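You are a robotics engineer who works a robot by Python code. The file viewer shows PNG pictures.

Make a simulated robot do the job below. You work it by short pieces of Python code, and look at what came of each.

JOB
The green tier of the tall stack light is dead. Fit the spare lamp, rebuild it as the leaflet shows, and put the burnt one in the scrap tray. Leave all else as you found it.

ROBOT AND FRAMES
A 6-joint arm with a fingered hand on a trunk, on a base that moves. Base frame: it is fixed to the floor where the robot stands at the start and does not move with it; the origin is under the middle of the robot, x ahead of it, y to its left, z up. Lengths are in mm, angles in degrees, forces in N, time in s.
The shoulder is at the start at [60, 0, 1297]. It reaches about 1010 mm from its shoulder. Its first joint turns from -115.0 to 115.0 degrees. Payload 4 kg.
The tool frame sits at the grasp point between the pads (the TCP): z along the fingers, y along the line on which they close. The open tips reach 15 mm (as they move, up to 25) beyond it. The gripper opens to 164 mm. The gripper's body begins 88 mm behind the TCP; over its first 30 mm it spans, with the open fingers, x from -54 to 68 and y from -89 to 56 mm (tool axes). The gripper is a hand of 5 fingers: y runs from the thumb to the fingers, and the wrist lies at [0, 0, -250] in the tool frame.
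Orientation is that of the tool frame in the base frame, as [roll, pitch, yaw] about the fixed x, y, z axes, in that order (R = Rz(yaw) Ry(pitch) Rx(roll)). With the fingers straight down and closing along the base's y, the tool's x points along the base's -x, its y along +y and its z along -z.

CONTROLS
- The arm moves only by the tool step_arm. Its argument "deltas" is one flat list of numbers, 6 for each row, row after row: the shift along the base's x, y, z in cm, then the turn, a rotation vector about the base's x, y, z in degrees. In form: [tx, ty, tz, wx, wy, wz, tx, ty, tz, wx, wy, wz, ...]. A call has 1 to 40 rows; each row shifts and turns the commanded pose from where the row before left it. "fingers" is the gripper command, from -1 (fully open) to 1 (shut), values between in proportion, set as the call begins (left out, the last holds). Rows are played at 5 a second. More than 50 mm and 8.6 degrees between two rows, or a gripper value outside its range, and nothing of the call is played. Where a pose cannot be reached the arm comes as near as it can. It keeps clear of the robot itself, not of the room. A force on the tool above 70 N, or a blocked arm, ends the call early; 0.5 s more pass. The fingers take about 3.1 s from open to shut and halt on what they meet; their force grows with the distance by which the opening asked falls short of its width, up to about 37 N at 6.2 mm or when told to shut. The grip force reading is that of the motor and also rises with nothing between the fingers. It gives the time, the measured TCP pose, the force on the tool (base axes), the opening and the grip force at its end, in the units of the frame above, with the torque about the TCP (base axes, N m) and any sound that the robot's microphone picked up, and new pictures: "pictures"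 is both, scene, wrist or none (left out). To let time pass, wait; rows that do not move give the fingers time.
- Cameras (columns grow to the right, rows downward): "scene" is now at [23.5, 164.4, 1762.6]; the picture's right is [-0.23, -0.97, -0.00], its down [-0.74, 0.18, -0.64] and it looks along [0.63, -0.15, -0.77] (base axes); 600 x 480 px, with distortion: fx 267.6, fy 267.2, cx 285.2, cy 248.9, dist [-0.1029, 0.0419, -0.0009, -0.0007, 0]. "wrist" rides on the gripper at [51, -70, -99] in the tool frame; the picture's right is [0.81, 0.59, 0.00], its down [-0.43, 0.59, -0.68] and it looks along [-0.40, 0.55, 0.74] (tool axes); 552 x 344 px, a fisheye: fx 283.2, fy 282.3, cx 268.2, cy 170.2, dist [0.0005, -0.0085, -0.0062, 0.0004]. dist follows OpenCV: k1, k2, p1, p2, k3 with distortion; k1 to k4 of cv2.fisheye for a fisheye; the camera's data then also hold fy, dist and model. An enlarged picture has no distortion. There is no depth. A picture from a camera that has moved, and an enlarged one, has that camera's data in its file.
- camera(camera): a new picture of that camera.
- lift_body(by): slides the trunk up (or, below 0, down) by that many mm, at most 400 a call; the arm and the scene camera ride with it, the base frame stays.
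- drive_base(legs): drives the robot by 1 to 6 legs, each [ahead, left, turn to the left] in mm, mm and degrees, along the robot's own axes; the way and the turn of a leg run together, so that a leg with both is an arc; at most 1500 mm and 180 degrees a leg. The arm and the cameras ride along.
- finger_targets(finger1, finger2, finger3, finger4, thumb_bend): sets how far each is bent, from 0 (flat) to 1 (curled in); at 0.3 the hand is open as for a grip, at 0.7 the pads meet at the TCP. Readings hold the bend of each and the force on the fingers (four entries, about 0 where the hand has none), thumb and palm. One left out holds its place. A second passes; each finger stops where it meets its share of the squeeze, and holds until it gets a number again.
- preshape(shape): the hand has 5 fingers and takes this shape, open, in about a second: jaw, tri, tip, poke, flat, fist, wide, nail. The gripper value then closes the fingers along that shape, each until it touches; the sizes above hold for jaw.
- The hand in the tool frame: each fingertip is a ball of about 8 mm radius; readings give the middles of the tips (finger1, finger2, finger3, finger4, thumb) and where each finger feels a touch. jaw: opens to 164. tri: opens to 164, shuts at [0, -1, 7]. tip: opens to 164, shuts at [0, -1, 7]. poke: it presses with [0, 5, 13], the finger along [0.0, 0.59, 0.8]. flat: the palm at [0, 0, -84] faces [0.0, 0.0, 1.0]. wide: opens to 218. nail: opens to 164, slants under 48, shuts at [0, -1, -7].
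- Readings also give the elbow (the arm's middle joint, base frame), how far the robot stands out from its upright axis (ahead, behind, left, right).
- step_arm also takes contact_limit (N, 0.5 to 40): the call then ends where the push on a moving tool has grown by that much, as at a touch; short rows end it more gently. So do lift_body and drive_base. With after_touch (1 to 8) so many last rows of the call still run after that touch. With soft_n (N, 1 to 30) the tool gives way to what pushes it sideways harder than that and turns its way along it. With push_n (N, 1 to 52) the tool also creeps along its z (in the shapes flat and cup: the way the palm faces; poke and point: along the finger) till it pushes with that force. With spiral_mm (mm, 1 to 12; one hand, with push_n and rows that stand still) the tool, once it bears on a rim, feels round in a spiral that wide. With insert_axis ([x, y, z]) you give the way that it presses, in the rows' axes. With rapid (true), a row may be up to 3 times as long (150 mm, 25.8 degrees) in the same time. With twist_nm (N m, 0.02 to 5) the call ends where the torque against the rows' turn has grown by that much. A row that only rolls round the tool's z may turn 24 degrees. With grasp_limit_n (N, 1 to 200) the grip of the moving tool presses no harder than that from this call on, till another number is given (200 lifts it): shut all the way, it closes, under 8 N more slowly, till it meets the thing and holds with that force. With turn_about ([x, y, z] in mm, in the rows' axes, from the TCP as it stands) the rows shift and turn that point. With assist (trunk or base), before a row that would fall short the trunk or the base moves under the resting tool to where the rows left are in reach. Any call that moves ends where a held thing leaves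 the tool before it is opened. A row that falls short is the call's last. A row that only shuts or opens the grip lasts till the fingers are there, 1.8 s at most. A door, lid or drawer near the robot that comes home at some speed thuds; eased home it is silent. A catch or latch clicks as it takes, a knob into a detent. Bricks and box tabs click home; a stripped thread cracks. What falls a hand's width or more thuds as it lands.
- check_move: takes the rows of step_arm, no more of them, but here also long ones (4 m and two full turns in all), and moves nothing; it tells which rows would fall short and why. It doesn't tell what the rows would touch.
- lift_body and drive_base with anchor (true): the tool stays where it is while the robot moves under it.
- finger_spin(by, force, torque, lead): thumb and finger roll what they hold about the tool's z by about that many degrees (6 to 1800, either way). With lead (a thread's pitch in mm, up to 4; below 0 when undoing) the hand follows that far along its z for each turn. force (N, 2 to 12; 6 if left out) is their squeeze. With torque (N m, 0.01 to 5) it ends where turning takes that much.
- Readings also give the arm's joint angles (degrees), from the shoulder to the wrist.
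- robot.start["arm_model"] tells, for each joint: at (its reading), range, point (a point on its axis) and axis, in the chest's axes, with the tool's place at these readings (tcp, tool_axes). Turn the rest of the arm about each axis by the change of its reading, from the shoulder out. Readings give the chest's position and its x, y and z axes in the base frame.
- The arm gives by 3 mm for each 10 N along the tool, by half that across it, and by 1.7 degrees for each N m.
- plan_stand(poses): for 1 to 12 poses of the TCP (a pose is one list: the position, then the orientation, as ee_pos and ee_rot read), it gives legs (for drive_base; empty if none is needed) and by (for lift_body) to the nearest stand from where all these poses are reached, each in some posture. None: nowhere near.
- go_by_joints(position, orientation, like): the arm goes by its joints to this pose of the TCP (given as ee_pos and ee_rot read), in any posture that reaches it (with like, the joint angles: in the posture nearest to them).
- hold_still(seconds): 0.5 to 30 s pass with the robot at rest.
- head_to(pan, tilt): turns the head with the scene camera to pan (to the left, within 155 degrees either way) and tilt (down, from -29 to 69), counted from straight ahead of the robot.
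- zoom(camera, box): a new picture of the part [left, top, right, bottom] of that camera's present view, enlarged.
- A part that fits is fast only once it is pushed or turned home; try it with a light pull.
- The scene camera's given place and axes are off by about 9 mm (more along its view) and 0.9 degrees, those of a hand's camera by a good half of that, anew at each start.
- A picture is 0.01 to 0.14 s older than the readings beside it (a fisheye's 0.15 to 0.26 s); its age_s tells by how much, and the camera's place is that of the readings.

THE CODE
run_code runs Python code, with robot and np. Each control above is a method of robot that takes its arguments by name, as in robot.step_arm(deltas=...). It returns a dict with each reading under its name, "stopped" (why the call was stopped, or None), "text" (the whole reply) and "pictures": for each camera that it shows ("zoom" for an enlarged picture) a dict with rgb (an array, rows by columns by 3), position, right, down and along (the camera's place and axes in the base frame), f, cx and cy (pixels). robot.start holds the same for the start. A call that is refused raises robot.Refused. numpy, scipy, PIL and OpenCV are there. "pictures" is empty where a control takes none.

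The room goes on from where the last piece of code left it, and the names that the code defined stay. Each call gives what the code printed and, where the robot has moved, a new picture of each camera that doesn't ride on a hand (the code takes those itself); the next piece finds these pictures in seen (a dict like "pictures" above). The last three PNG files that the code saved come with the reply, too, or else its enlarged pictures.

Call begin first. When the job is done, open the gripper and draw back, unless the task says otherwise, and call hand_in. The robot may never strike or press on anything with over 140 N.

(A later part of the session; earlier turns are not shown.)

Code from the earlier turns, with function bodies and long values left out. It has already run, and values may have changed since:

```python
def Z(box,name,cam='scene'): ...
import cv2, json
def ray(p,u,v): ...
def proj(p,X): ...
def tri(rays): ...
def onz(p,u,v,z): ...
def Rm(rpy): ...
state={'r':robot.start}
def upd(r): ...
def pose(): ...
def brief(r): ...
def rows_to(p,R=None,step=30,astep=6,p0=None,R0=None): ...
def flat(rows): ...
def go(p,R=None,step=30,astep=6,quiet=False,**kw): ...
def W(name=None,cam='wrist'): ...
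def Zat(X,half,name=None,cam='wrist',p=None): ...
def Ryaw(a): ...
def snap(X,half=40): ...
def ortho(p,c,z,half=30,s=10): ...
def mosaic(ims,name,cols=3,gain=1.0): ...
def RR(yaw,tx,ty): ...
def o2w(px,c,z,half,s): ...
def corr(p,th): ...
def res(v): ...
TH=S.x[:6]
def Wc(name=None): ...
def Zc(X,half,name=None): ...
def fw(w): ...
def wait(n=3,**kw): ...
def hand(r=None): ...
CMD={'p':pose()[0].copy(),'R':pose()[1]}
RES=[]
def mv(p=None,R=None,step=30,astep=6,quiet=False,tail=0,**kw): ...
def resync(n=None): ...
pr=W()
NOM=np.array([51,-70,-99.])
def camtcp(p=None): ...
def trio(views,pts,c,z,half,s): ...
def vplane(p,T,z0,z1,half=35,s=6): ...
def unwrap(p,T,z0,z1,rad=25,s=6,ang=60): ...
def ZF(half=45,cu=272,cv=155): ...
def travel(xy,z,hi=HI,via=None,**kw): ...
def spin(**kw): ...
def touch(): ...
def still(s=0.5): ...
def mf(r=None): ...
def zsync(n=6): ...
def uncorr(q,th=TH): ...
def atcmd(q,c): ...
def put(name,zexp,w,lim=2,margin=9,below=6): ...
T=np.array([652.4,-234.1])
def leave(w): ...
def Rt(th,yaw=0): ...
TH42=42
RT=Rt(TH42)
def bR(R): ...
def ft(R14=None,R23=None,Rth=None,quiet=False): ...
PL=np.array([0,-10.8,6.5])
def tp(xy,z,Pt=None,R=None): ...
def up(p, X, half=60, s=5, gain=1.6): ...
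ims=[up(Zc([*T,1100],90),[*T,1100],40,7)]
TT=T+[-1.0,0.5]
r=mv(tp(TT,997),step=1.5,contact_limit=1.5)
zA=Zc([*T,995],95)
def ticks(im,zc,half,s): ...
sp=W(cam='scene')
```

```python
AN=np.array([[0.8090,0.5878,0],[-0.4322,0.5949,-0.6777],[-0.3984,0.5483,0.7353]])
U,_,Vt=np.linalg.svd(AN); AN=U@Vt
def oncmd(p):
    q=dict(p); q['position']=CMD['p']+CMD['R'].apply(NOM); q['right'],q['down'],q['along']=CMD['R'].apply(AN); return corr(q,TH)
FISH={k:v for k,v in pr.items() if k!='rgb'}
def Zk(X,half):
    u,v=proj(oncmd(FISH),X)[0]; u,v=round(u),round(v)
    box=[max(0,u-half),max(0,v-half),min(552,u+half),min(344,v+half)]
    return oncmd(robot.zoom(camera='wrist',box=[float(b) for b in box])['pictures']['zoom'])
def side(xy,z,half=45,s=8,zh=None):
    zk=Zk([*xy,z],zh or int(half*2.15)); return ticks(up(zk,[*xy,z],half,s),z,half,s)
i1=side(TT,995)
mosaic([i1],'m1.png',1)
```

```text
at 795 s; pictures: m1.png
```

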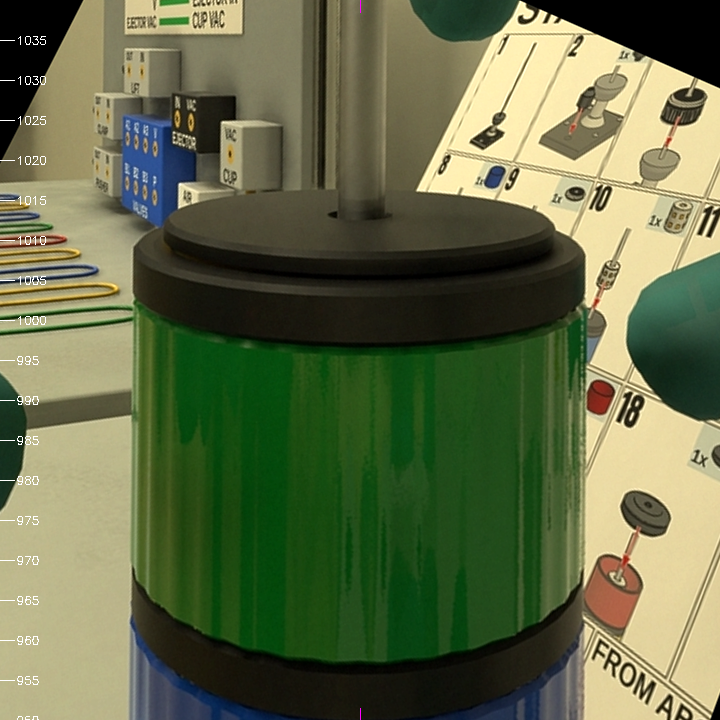

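```python
TT=TT+[0.2,0.8]
r=mv(tp(TT,998),step=1.5,grasp_limit_n=9,tail=1)
r=ft(38); still(1)
r=ft(25); still(1); print(mf()); hand(); touch()
r=still(1); print(mf()); hand(); touch()
mosaic([side(TT,995)],'m1.png',1)
```

```text
cmd [ 651.6  -229.12 1010.06] t 795.4 pos [651.0, -230.3, 1009.8] rot [138.1, -0.1, -179.7] F [0.1, -0.7, -1.0] T [0.01, 0.01, 0.0] w 62.3 ff 0.0 stop None
[0.55, 0.39, 0.39, 0.54, 0.39] [0.0, 0.0, 0.1, 0.0, 0.0, 0.0] [[38.1, -12.0, 6.6], [41.6, 58.0, 6.2], [-42.1, 58.0, 6.4], [-38.3, -13.0, 7.5], [-0.3, -76.2, 7.1]] None None
[0.56, 0.39, 0.39, 0.56, 0.39] [2.0, 0.1, 0.1, 2.1, 0.0, 0.0] [[33.9, -10.2, 9.0], [41.6, 58.0, 6.2], [-42.1, 58.0, 6.4], [-34.1, -10.9, 7.3], [-0.3, -76.2, 7.1]] [[26.3, -10.7, 8.1], None, None, [-28.3, -9.6, 8.9], None] None
[ 0.08 -0.32 -0.1 ]
w 59.2 ff 1.9 [2.2, 0.0, 0.0, 2.3, 0.0, 0.1] tips [[33.9, -10.2, 9.0], [41.6, 58.0, 6.2], [-42.1, 58.0, 6.4], [-34.1, -10.9, 7.3], [-0.3, -76.2, 7.1]]
touch [[27.4, -11.4, 8.8], None, None, [-27.8, -10.2, 8.5], None]
[-0.52 -0.35  0.17]
w 59.2 ff 3.0 [2.4, 0.0, 0.1, 2.2, 0.0, 0.0] tips [[33.9, -10.2, 9.0], [41.6, 58.0, 6.2], [-42.1, 58.0, 6.4], [-34.1, -10.9, 7.3], [-0.3, -76.2, 7.1]]
touch [[27.1, -11.0, 8.4], None, None, [-27.6, -10.3, 9.2], None]
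at 801 s; pictures: scene, m1.png
```

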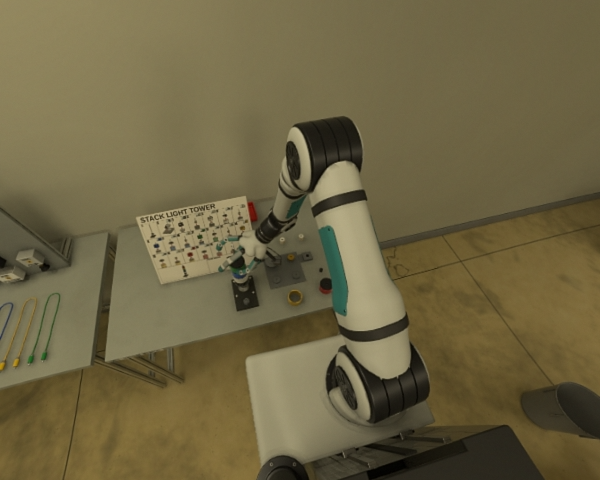

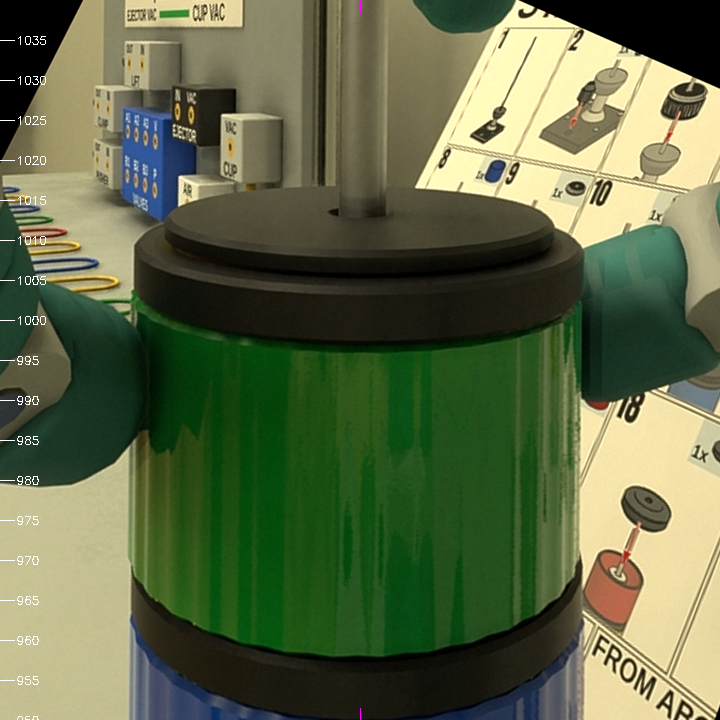

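```python
wait(1,grasp_limit_n=28)
r=ft(25); still(1); print(mf()); hand(); touch()
ims=[side(TT,995)]
r=mv(tp(TT,1004),step=1,contact_limit=5); still(1); print(mf()); hand(); touch()
ims.append(side(TT,1001))
mosaic(ims,'m1.png',2)
```

```text
[0.57, 0.39, 0.39, 0.56, 0.4] [6.6, 0.0, 0.0, 6.9, 0.0, 0.0] [[32.8, -8.9, 8.2], [41.6, 58.0, 6.2], [-42.1, 58.0, 6.4], [-34.3, -10.0, 8.5], [-0.3, -74.6, 7.2]] [[27.0, -9.5, 8.1], None, None, [-28.9, -8.5, 9.1], None] None
[-0.16 -1.9   0.2 ]
w 57.5 ff 6.9 [6.6, 0.0, 0.0, 6.8, 0.0, 0.0] tips [[32.6, -10.1, 9.2], [41.6, 58.0, 6.2], [-42.1, 58.0, 6.4], [-34.3, -10.0, 8.5], [-0.3, -74.6, 7.2]]
touch [[27.4, -10.0, 8.5], None, None, [-28.6, -9.1, 9.3], None]
cmd [ 651.6  -229.12 1016.06] t 804.3 pos [651.7, -229.6, 1016.2] rot [138.0, -0.1, -179.8] F [-0.1, -0.9, -0.9] T [-0.01, -0.02, 0.02] w 56.0 ff 5.0 stop None
[ 0.05 -1.3  -0.59]
w 56.0 ff 5.3 [5.2, 0.0, 0.0, 5.4, 0.1, 0.0] tips [[31.7, -10.4, 7.8], [41.6, 58.0, 6.2], [-42.1, 58.0, 6.4], [-33.4, -8.5, 8.9], [-0.3, -74.6, 7.2]]
touch [[27.0, -10.1, 8.2], None, None, [-28.7, -9.0, 8.5], None]
at 805 s; pictures: scene, m1.png
```

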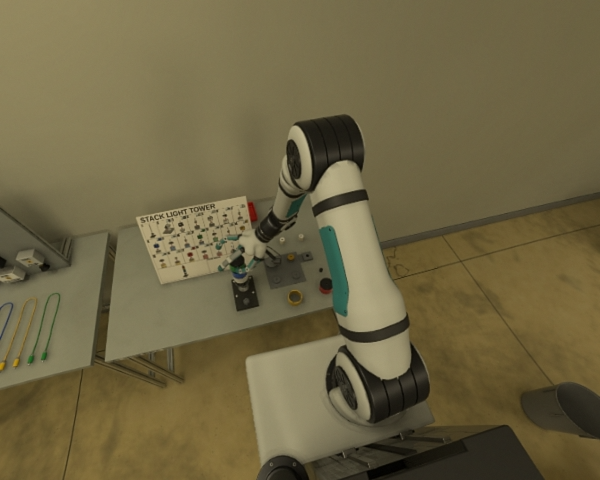

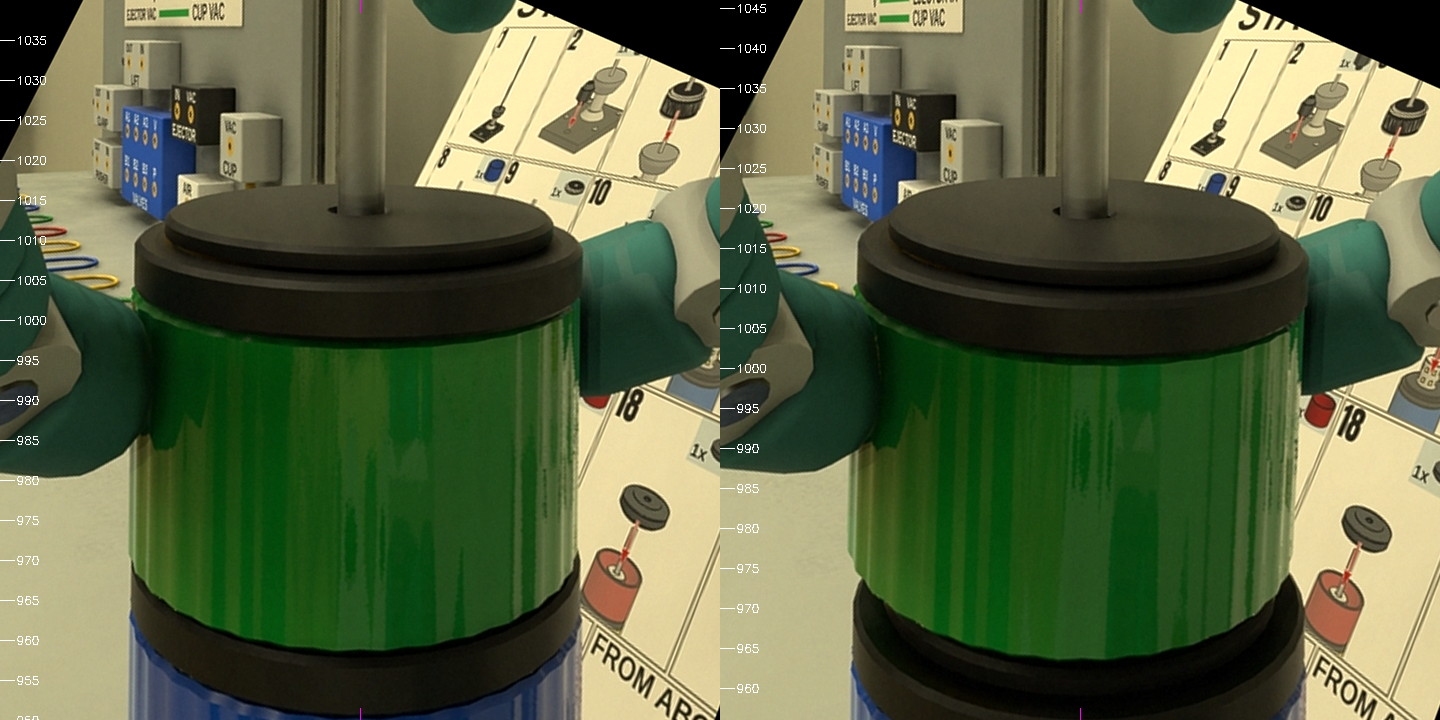

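```python
ims=[]
for k in range(2):
    TT=TT+[0,-0.7]
    r=mv(tp(TT,1004),step=0.5,quiet=True); still(1.5); print(TT,mf(),state['r']['finger forces'])
    ims.append(side(TT,1001))
mosaic(ims,'m1.png',2)
```

```text
[ 651.6 -233.5] [ 0.02 -0.89 -0.4 ] [5.2, 0.1, 0.0, 5.4, 0.0, 0.0]
[ 651.6 -234.2] [ 0.06 -0.18 -0.57] [5.1, 0.0, 0.0, 5.3, 0.0, 0.1]
at 809 s; pictures: scene, m1.png
```

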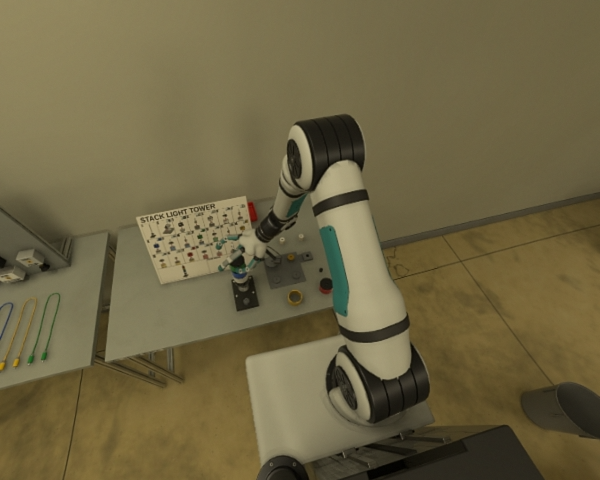

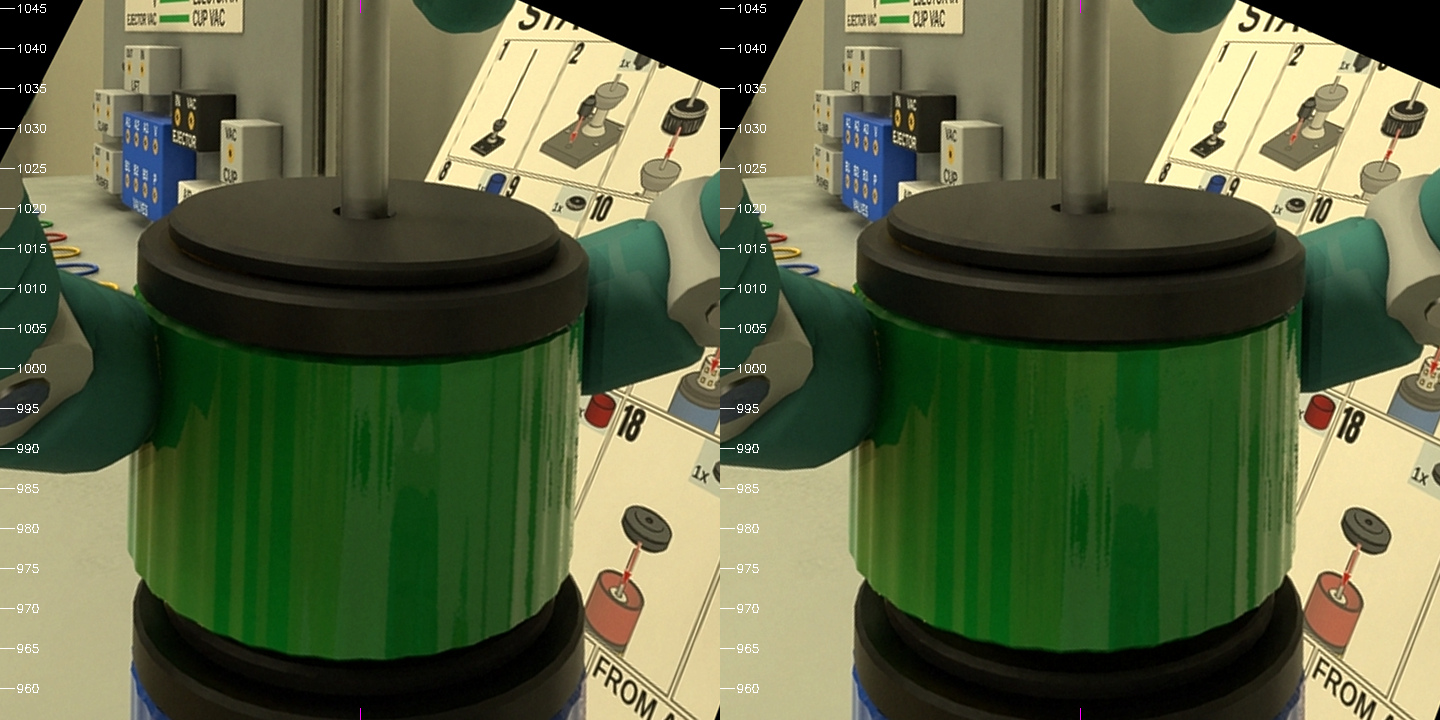

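```python
PATH=[]
def slide(z1,dz,Pt,gain=0.45,lim=4,dead=0.3,shots=(),half=45):
    global TT
    ims=[]
    z=(CMD['p']+RT.apply(Pt))[2]; n=max(1,int(np.ceil(abs(z1-z)/dz)))
    for k,zz in enumerate(np.linspace(z,z1,n+1)[1:]):
        r=mv(tp(TT,zz,Pt),step=2,contact_limit=lim,quiet=True); st=r['stopped']; still(1.0); F=mf()
        print(round(zz,1),TT,F,[state['r']['finger forces'][i] for i in (0,3)]); PATH.append((zz,*TT,*F))
        if k in shots or k==n-1 or st: ims.append(side(TT,zz-3,half,int(360/half)))
        if st: break
        d=np.where(np.abs(F[:2])>dead,F[:2]*gain,0); TT=TT+np.clip(d,-0.7,0.7)
    return ims
ims=slide(1060,9,PL,shots=(1,3))
mosaic(ims,'m1.png',3)
```

```text
1012.0 [ 651.6 -234.2] [-0.1  -0.3  -0.53] [5.3, 5.2]
1020.0 [ 651.6 -234.2] [-0.01  0.12 -0.43] [5.4, 5.3]
1028.0 [ 651.6 -234.2] [ 0.14  0.03 -0.31] [5.3, 5.3]
1036.0 [ 651.6 -234.2] [-0.02 -0.29 -0.2 ] [5.2, 5.1]
1044.0 [ 651.6 -234.2] [-0.34 -0.12  0.04] [5.4, 5.2]
1052.0 [ 651.45 -234.2 ] [-0.1   0.02 -0.23] [5.3, 5.3]
1060.0 [ 651.45 -234.2 ] [ 0.17 -0.07 -0.35] [5.3, 5.4]
at 825 s; pictures: scene
```

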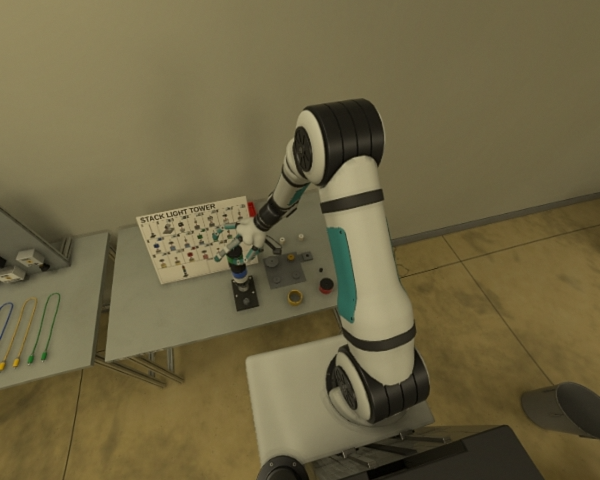

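```python
i0=ims[-1]
ims=slide(1104,11,PL)
i1=ims[-1]
r=mv(tp(TT,1120),step=2,contact_limit=4,quiet=True); still(0.5); i2=side(TT,1117)
still(4); i3=side(TT,1117); print(mf()); hand(); touch()
mosaic([i0,i1,i2,i3],'m1.png',2)
```

```text
1071.0 [ 651.45 -234.2 ] [-0.15 -0.12 -0.27] [5.1, 5.4]
1082.0 [ 651.45 -234.2 ] [ 0.07  0.01 -0.28] [5.3, 5.3]
1093.0 [ 651.45 -234.2 ] [-0.17 -0.11 -0.32] [5.4, 5.4]
1104.0 [ 651.45 -234.2 ] [-0.04 -0.03 -0.69] [5.4, 5.3]
[ 0.09 -0.05 -0.46]
w 56.7 ff 5.9 [5.4, 0.0, 0.0, 5.4, 0.0, 0.0] tips [[31.2, -8.9, 8.5], [41.6, 58.0, 6.2], [-42.1, 58.0, 6.4], [-32.5, -8.8, 8.3], [-0.3, -74.6, 7.2]]
touch [[27.2, -9.9, 8.1], None, None, [-29.0, -7.8, 8.1], None]
at 842 s; pictures: scene, m1.png
```

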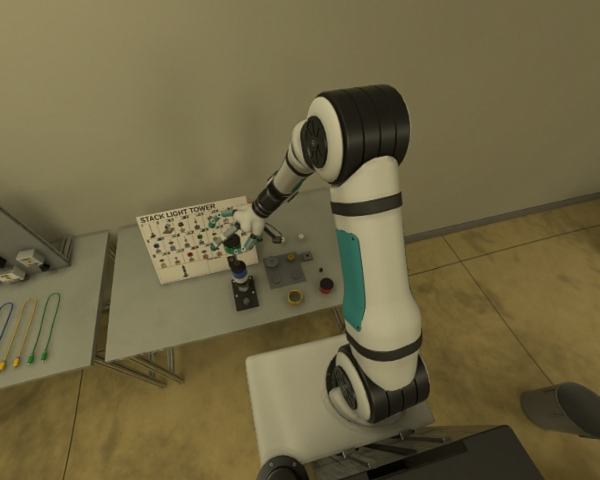

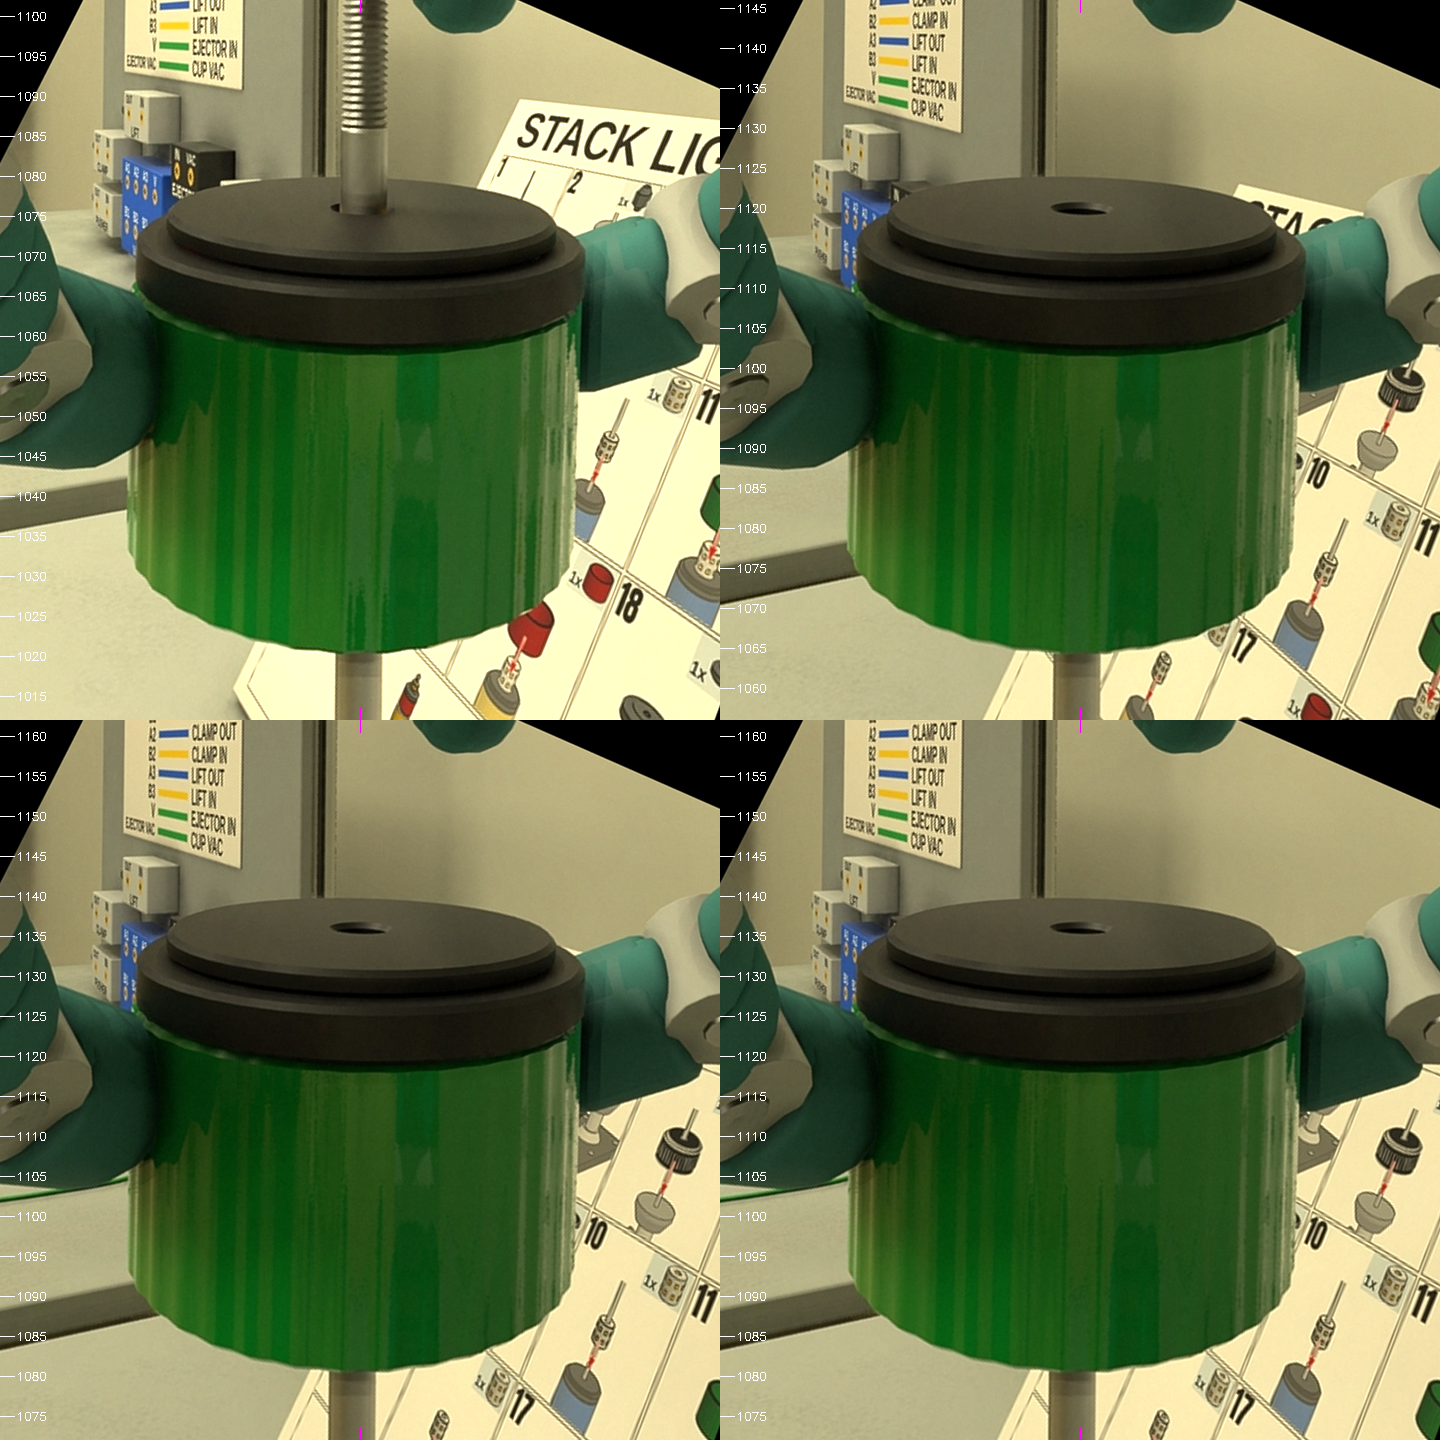

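```python
TT_lens=TT.copy()
mv(tp(TT,1165),step=5,contact_limit=4,quiet=True)
PED=np.array([576.0,-564.3])
rows=rows_to(tp(PED,1100),RT,p0=CMD['p'],R0=RT)+rows_to(tp(PED,860),RT,p0=tp(PED,1100),R0=RT)
print(robot.check_move(deltas=flat(rows))['text'])
```

```text
every row is in reach
fingertips at the last pose, as now bent (base frame): [[545.0, -562.0, 859.0], [534.0, -513.0, 905.0], [618.0, -514.0, 906.0], [608.0, -562.0, 859.0], [576.0, -611.0, 817.0]]
at 844 s; pictures: scene
```

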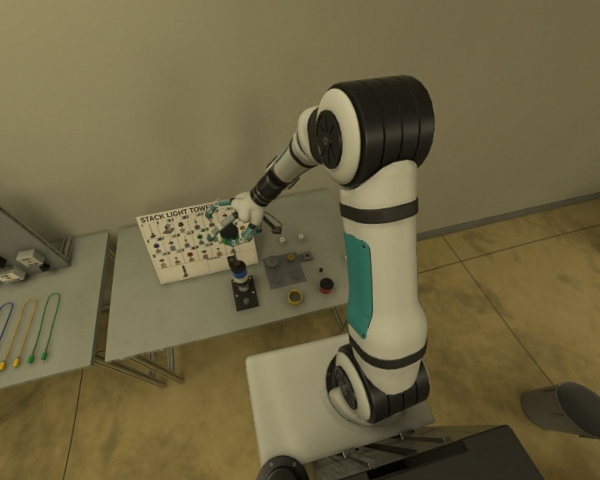

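```python
mv(tp([645,-320],1165),step=12,quiet=True)
mv(tp(PED,1050),step=14,quiet=True)
r=mv(tp(PED,900),step=12,quiet=True); print(r['joint angles'])
r=mv(tp(PED,874),step=3,contact_limit=2); still(); hand()
mosaic([side(PED,855,50,8)],'m1.png',1)
```

```text
[34.3, 63.5, 0.0, 98.3, 43.0, 54.1, -161.6]
cmd [ 576.   -560.62  886.06] t 856.2 pos [576.1, -560.9, 885.2] rot [137.9, 0.0, -179.8] F [-0.4, -0.1, -1.8] T [0.0, -0.01, -0.02] w 56.7 ff 5.1 stop None
w 56.7 ff 5.0 [5.3, 0.1, 0.0, 5.4, 0.0, 0.1] tips [[31.2, -8.9, 8.5], [41.6, 58.0, 6.2], [-42.1, 58.0, 6.4], [-32.5, -8.8, 8.3], [-0.3, -74.6, 7.2]]
at 857 s; pictures: scene, m1.png
```

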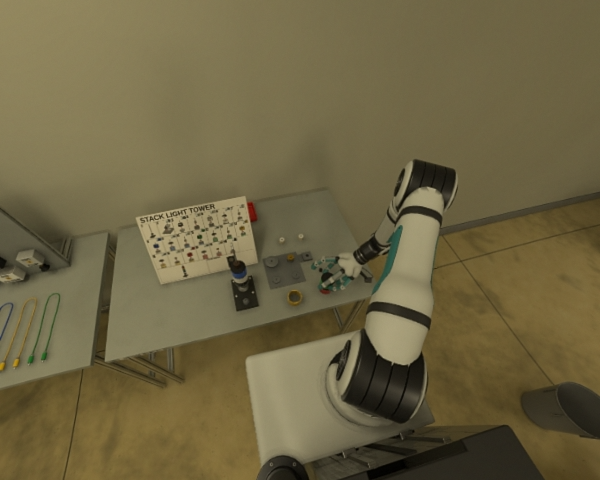

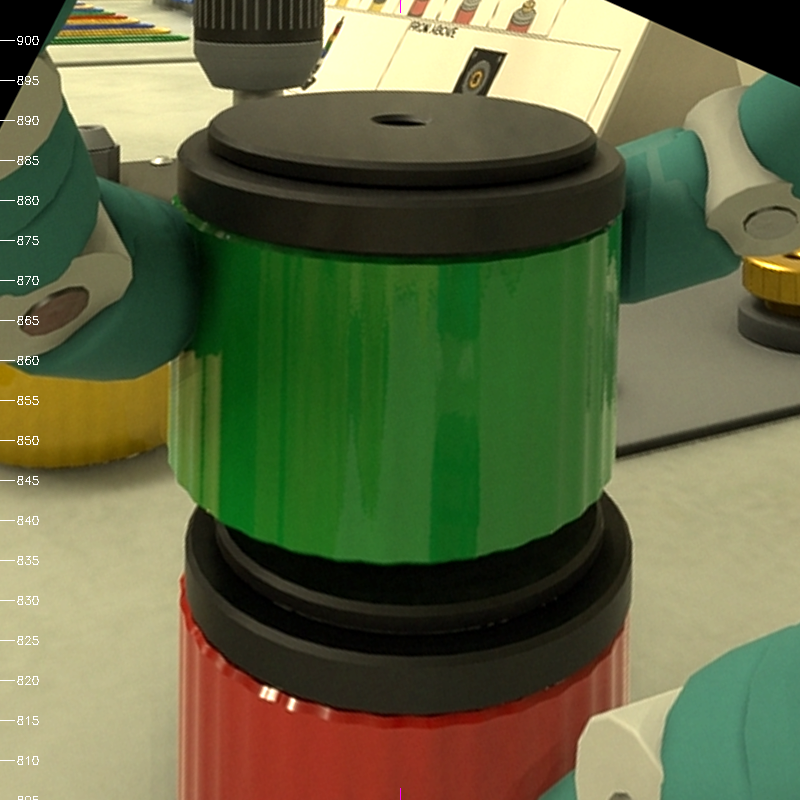

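```python
PED=PED+[2.1,-0.9]
mv(tp(PED,874),step=1,quiet=True); r=mv(tp(PED,870),step=1,contact_limit=2,quiet=True); still()
ims=[side(PED,850,50,8)]
r=mv(tp(PED,859),step=0.5,contact_limit=1.5); still(1); print(mf(),(CMD['p']+RT.apply(PL)))
ims.append(side(PED,850,50,8))
mosaic(ims,'m1.png',2)
```

```text
!! stopped in row 16: the force on the tool changed by as much as was asked; the commanded pose now lies on the row's line, as far along as the tool got []
cmd [ 578.1  -561.52  875.5 ] t 862.8 pos [575.4, -562.3, 875.5] rot [137.9, 0.0, -179.8] F [0.0, -0.6, 0.4] T [0.02, 0.0, -0.01] w 57.4 ff 5.3 stop stopped in row 16: the force on the tool changed by as much as was asked; the commanded pose now lies on the row's line, as far along as the tool got
[-0.05 -0.04  0.38] [ 578.1  -565.2   863.44]
at 864 s; pictures: scene, m1.png
```

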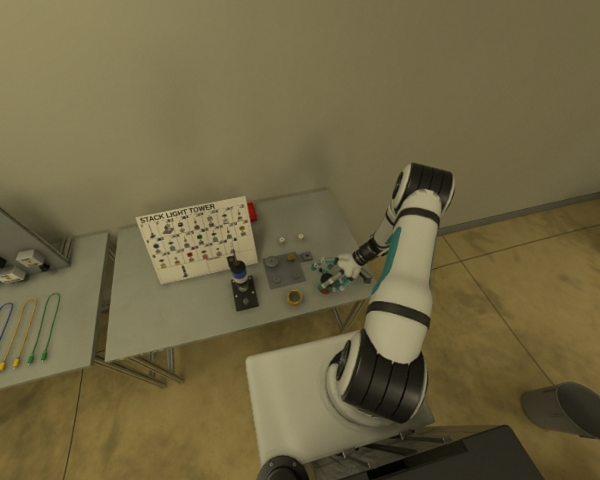

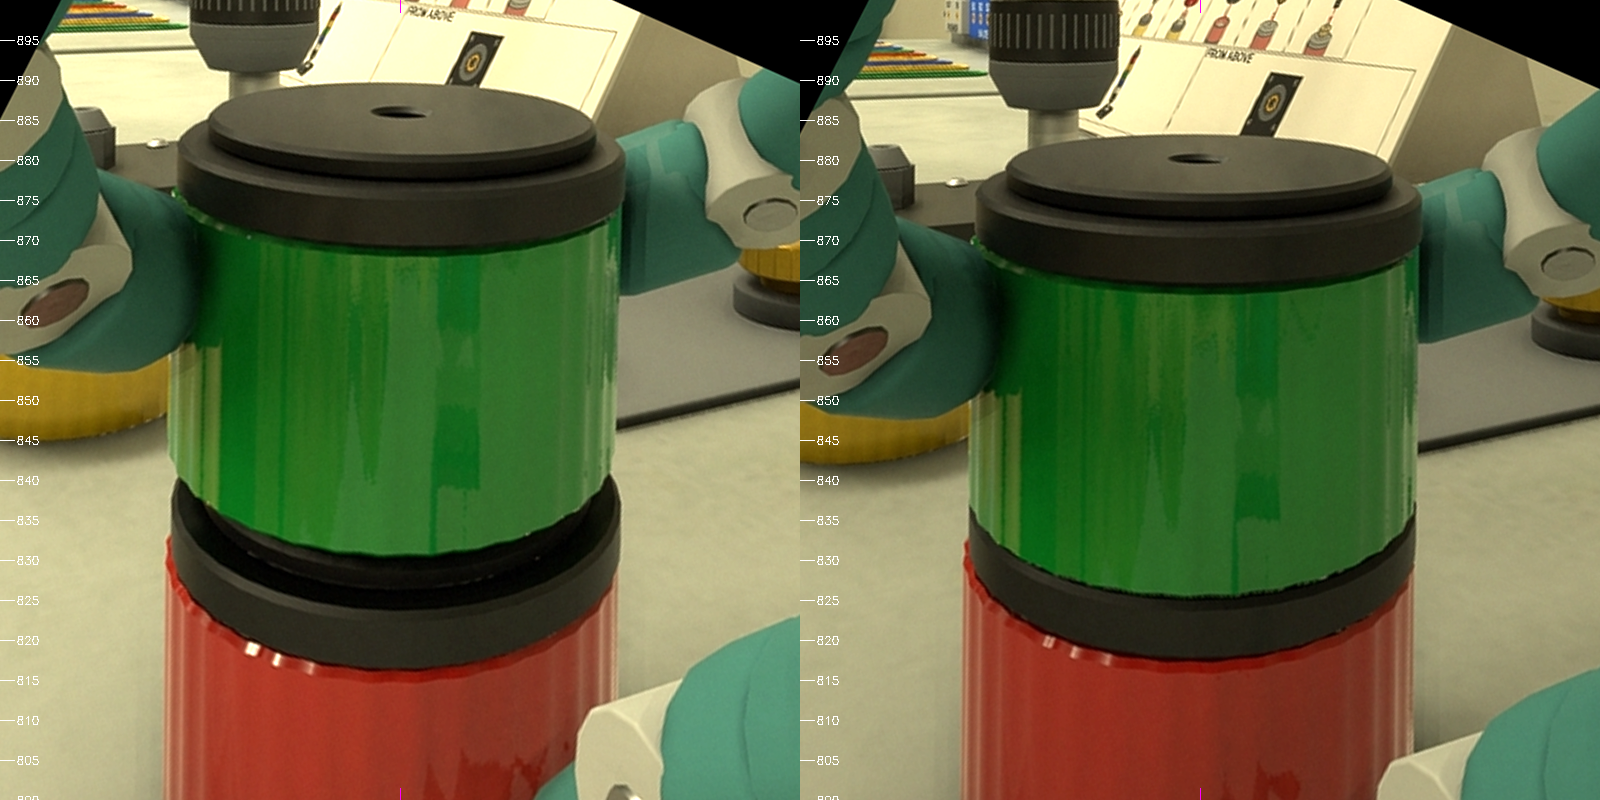

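```python
ZP_lens=863.4
ft(48); still(1); ims=[side(PED,850,50,8)]
RES.clear()
for z in [900,950,1000,1060,1120,1165]: mv(tp(PED,z),step=12,quiet=True,tail=2)
zsync(6)
PM=np.array([0,-5.2,8.0])   # pinch point for a lamp
mv(tp([645,-320],1165,PM),quiet=True); mv(tp(TT,1165,PM),quiet=True)
ft(40,60,75,quiet=True)
mv(tp(TT,1030,PM),step=6,contact_limit=3,quiet=True)
r=mv(tp(TT,1005,PM),step=3,contact_limit=2); still()
ims.append(side(TT,985,40,10))
mosaic(ims,'m1.png',2)
sp=W(cam='scene'); zz=Zat([*T,1060],45,'m2.png',cam='scene',p=sp)
```

```text
[0.5, 0.39, 0.39, 0.5, 0.4] [0.0, 0.0, 0.1, 0.0, 0.0, 0.0] [[46.4, -14.9, 7.5], [41.6, 58.0, 6.2], [-42.1, 58.0, 6.4], [-46.9, -14.9, 6.5], [-0.3, -74.6, 7.2]] None None
zsync [-1.5  -0.21 -1.01  0.03  0.    0.2 ]
cmd [ 651.45 -235.69 1014.42] t 887.8 pos [650.3, -237.0, 1012.6] rot [137.9, 0.0, -179.6] F [-0.3, 0.3, 0.2] T [-0.02, 0.02, 0.01] w 59.4 ff 0.1 stop None
at 888 s; pictures: scene, m1.png, m2.png
```

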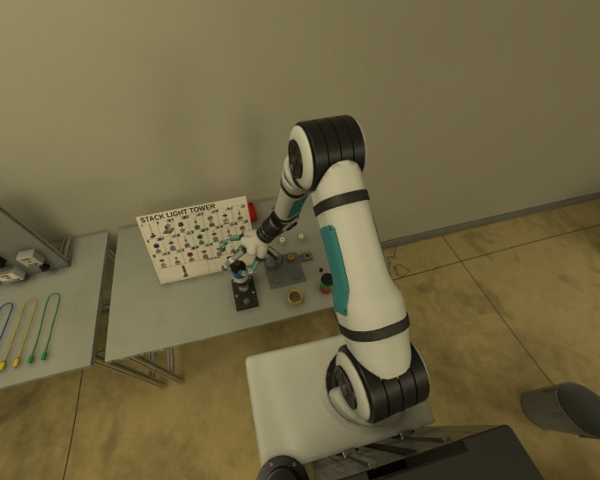

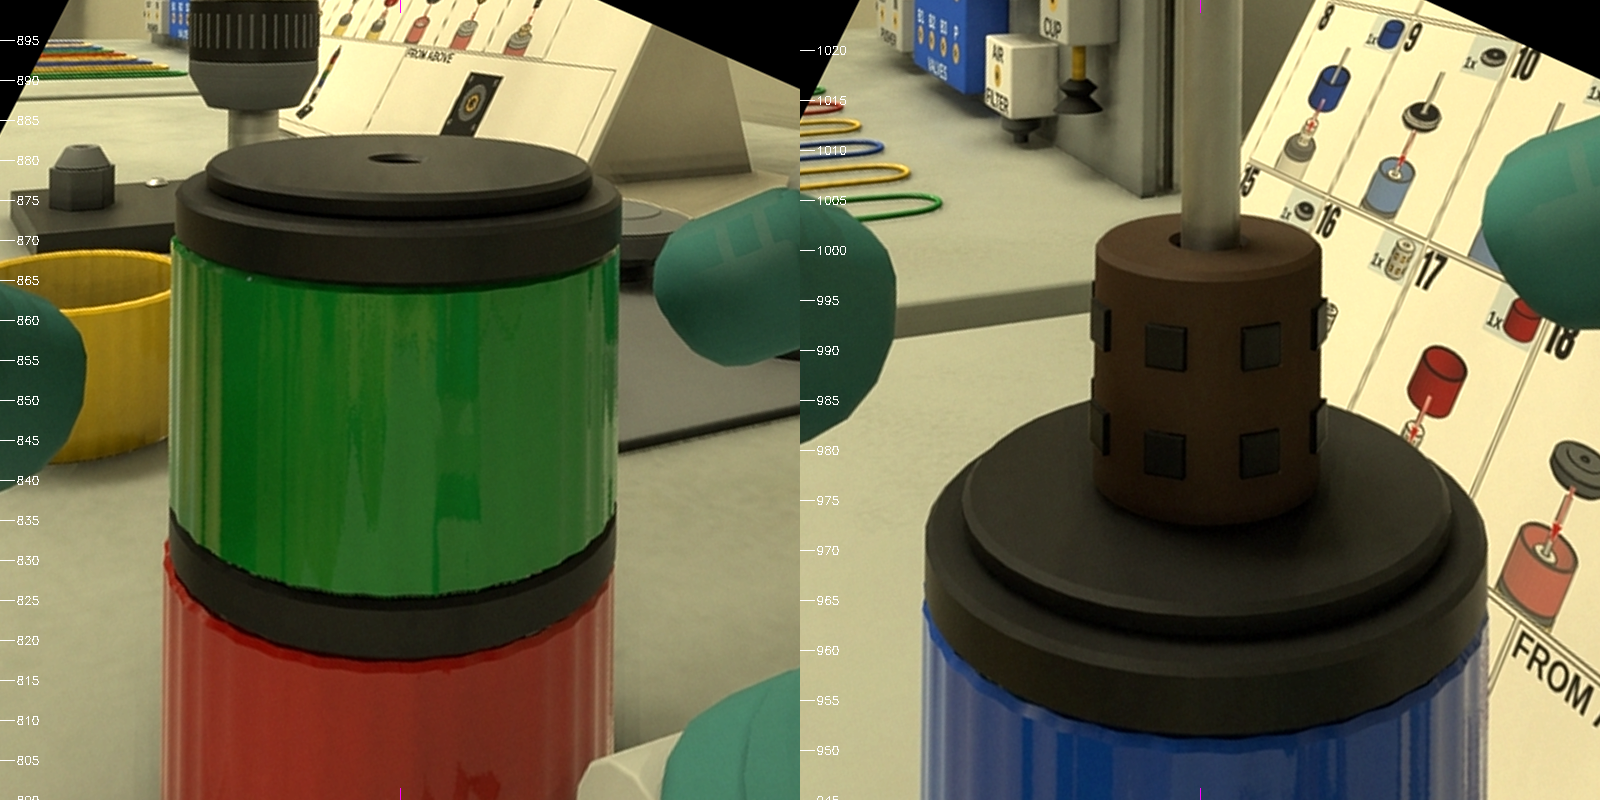

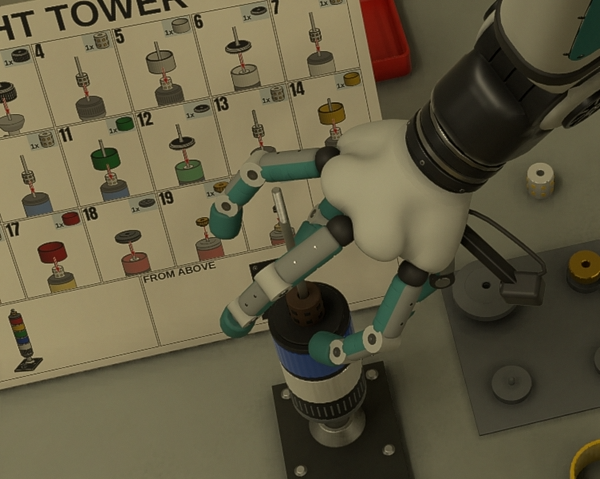

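```python
TT=np.array([652.8,-232.8])
r=mv(tp(TT,991),step=1.5,contact_limit=1.5) if False else mv(tp(TT,991,PM),step=1.5,contact_limit=1.5); still()
ft(24,quiet=True); still(0.5)
ims=[side(TT,988,30,12)]
wait(1,grasp_limit_n=10); ft(8); still(1); print(mf()); touch()
wait(1,grasp_limit_n=26); ft(8); still(1); print(mf()); touch()
ims.append(side(TT,988,30,12))
mosaic(ims,'m1.png',2)
```

```text
cmd [ 652.8  -234.29 1000.42] t 890.7 pos [650.5, -233.6, 998.8] rot [137.9, 0.0, -179.6] F [-0.3, -0.1, 0.2] T [0.01, 0.01, 0.02] w 59.4 ff 0.1 stop None
[0.65, 0.44, 0.44, 0.64, 0.38] [1.1, 0.0, 0.1, 1.3, 0.0, 0.1] [[17.1, -5.0, 7.0], [36.4, 50.3, 6.9], [-36.1, 49.5, 6.0], [-18.5, -5.6, 8.6], [0.4, -78.6, 6.8]] [[10.1, -5.1, 5.8], None, None, [-12.0, -4.6, 9.4], None] None
[ 0.5  -1.18  0.83]
touch [[10.1, -6.1, 6.5], None, None, [-11.5, -5.1, 10.2], None]
[0.64, 0.44, 0.44, 0.63, 0.39] [3.6, 0.0, 0.0, 4.5, 0.0, 0.1] [[15.6, -4.0, 9.8], [36.4, 50.3, 6.9], [-36.1, 49.5, 6.0], [-19.0, -4.4, 10.1], [0.6, -76.7, 6.8]] [[10.6, -5.1, 9.2], None, None, [-12.2, -4.5, 10.7], None] None
[ 0.77 -1.71  2.95]
touch [[9.9, -4.7, 8.8], None, None, [-12.3, -4.4, 11.4], None]
at 897 s; pictures: scene, m1.png
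```

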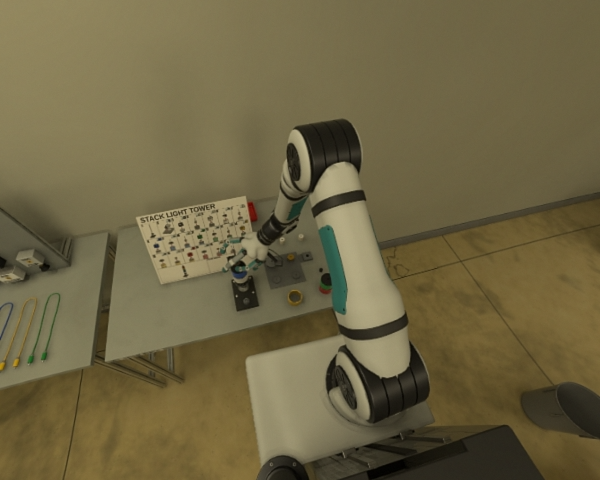

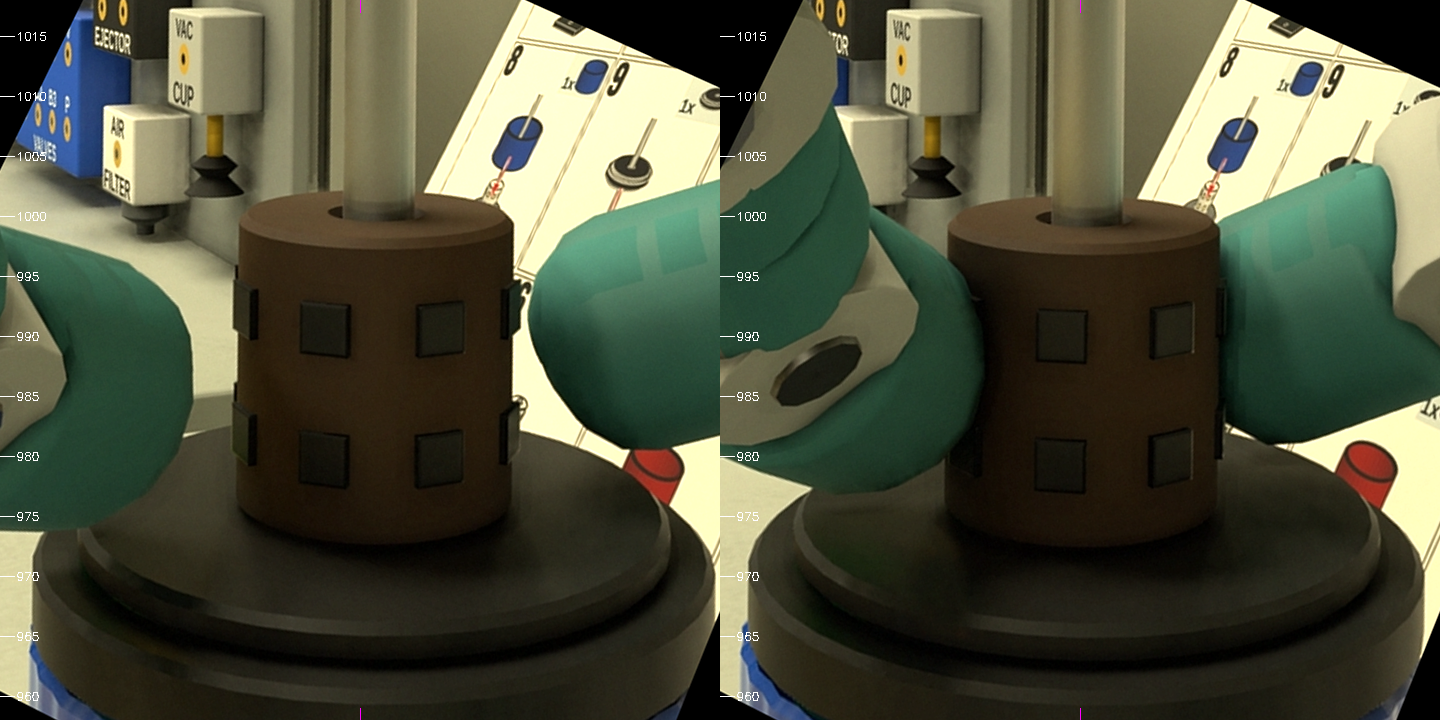

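```python
TT=TT+[0.3,-0.5]
r=mv(tp(TT,996,PM),step=1,contact_limit=6,quiet=True); still(1); print(mf()); hand(); touch()
ims=[side(TT,993,30,12)]
ims+=slide(1030,8,PM,half=30); hand(); touch()
mosaic(ims,'m1.png',2)
```

```text
[ 0.41 -0.92 -0.59]
w 58.2 ff 3.6 [3.2, 0.0, 0.0, 3.7, 0.1, 0.0] tips [[15.7, -4.9, 9.6], [36.4, 50.3, 6.9], [-36.1, 49.5, 6.0], [-18.3, -5.3, 10.9], [0.6, -76.7, 6.8]]
touch [[9.6, -6.4, 8.7], None, None, [-12.0, -4.6, 10.9], None]
1002.8 [ 653.1 -233.3] [ 0.53 -1.08 -0.6 ] [3.1, 3.9]
1009.6 [ 653.34 -233.79] [-0.05 -0.55 -0.13] [3.4, 3.4]
1016.4 [ 653.34 -234.03] [-0.12 -0.14  0.04] [3.3, 3.2]
1023.2 [ 653.34 -234.03] [ 0.57 -0.05 -0.09] [3.1, 3.4]
1030.0 [ 653.59 -234.03] [-0.17 -0.1  -0.15] [3.4, 3.3]
w 58.9 ff 3.4 [3.4, 0.1, 0.1, 3.3, 0.0, 0.1] tips [[16.4, -4.3, 9.6], [36.4, 50.3, 6.9], [-36.1, 49.5, 6.0], [-18.3, -5.3, 10.9], [0.6, -76.7, 6.8]]
touch [[9.5, -4.9, 9.6], None, None, [-12.5, -4.0, 11.0], None]
at 911 s; pictures: scene, m1.png
```

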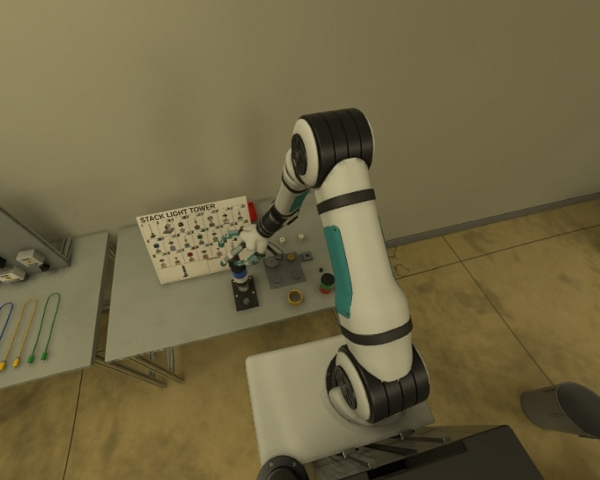

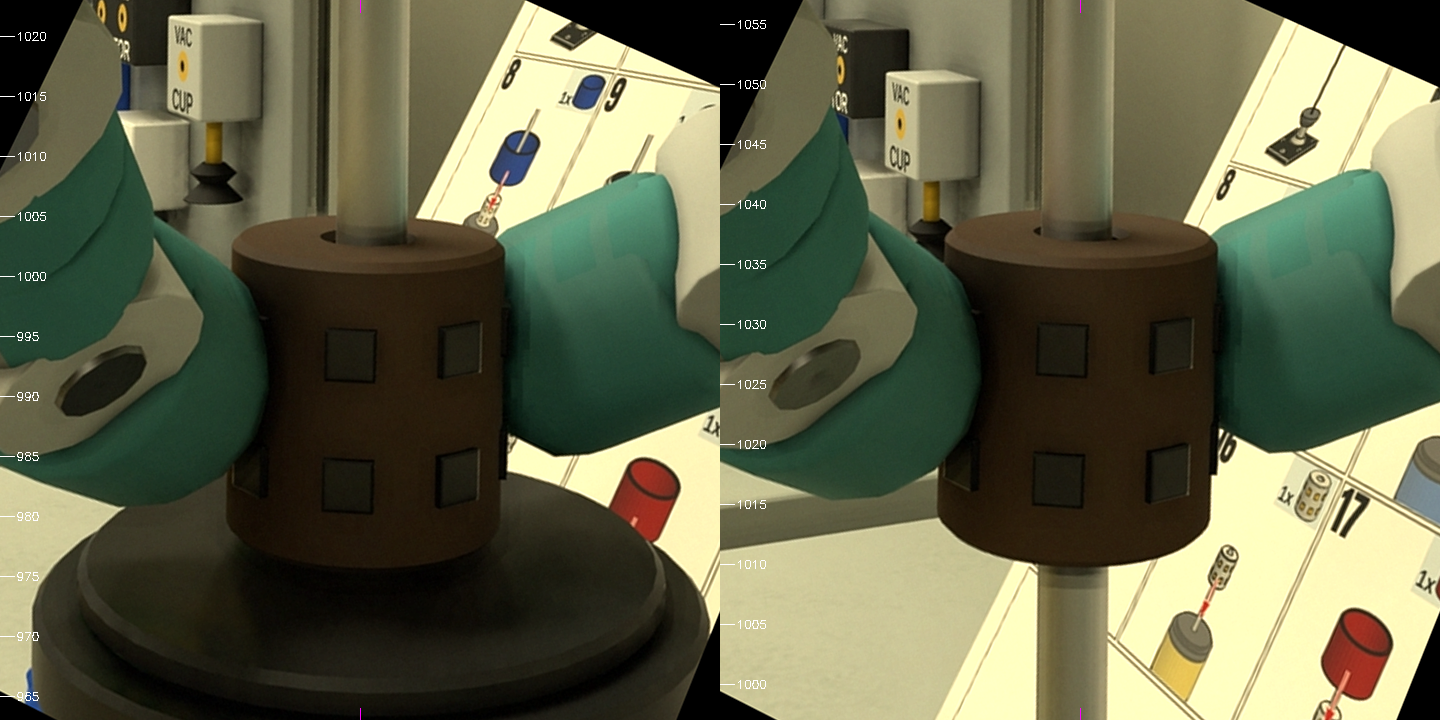

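```python
ims=slide(1120,15,PM,half=30)
r=mv(tp(TT,1139,PM),step=2,contact_limit=4,quiet=True); still(1); print(mf()); hand(); touch()
ims.append(side(TT,1126,30,12))
TT_lamp=TT.copy()
mosaic(ims,'m1.png',2)
```

```text
1045.0 [ 653.59 -234.03] [ 0.01  0.16 -0.05] [3.2, 3.6]
1060.0 [ 653.59 -234.03] [ 0.17  0.29 -0.16] [3.3, 3.3]
1075.0 [ 653.59 -234.03] [-0.01  0.06 -0.02] [3.3, 3.3]
1090.0 [ 653.59 -234.03] [ 0.04 -0.05 -0.16] [3.5, 3.3]
1105.0 [ 653.59 -234.03] [-0.12  0.29 -0.19] [3.3, 3.3]
1120.0 [ 653.59 -234.03] [-0.07  0.08 -0.41] [3.3, 3.3]
[-0.17  0.21 -0.06]
w 59.0 ff 3.5 [3.3, 0.1, 0.1, 3.2, 0.0, 0.0] tips [[16.4, -4.3, 9.6], [36.4, 50.3, 6.9], [-36.1, 49.5, 6.0], [-16.3, -5.6, 11.2], [0.6, -76.7, 6.8]]
touch [[10.7, -4.4, 9.5], None, None, [-11.1, -4.9, 11.3], None]
at 932 s; pictures: scene, m1.png
```

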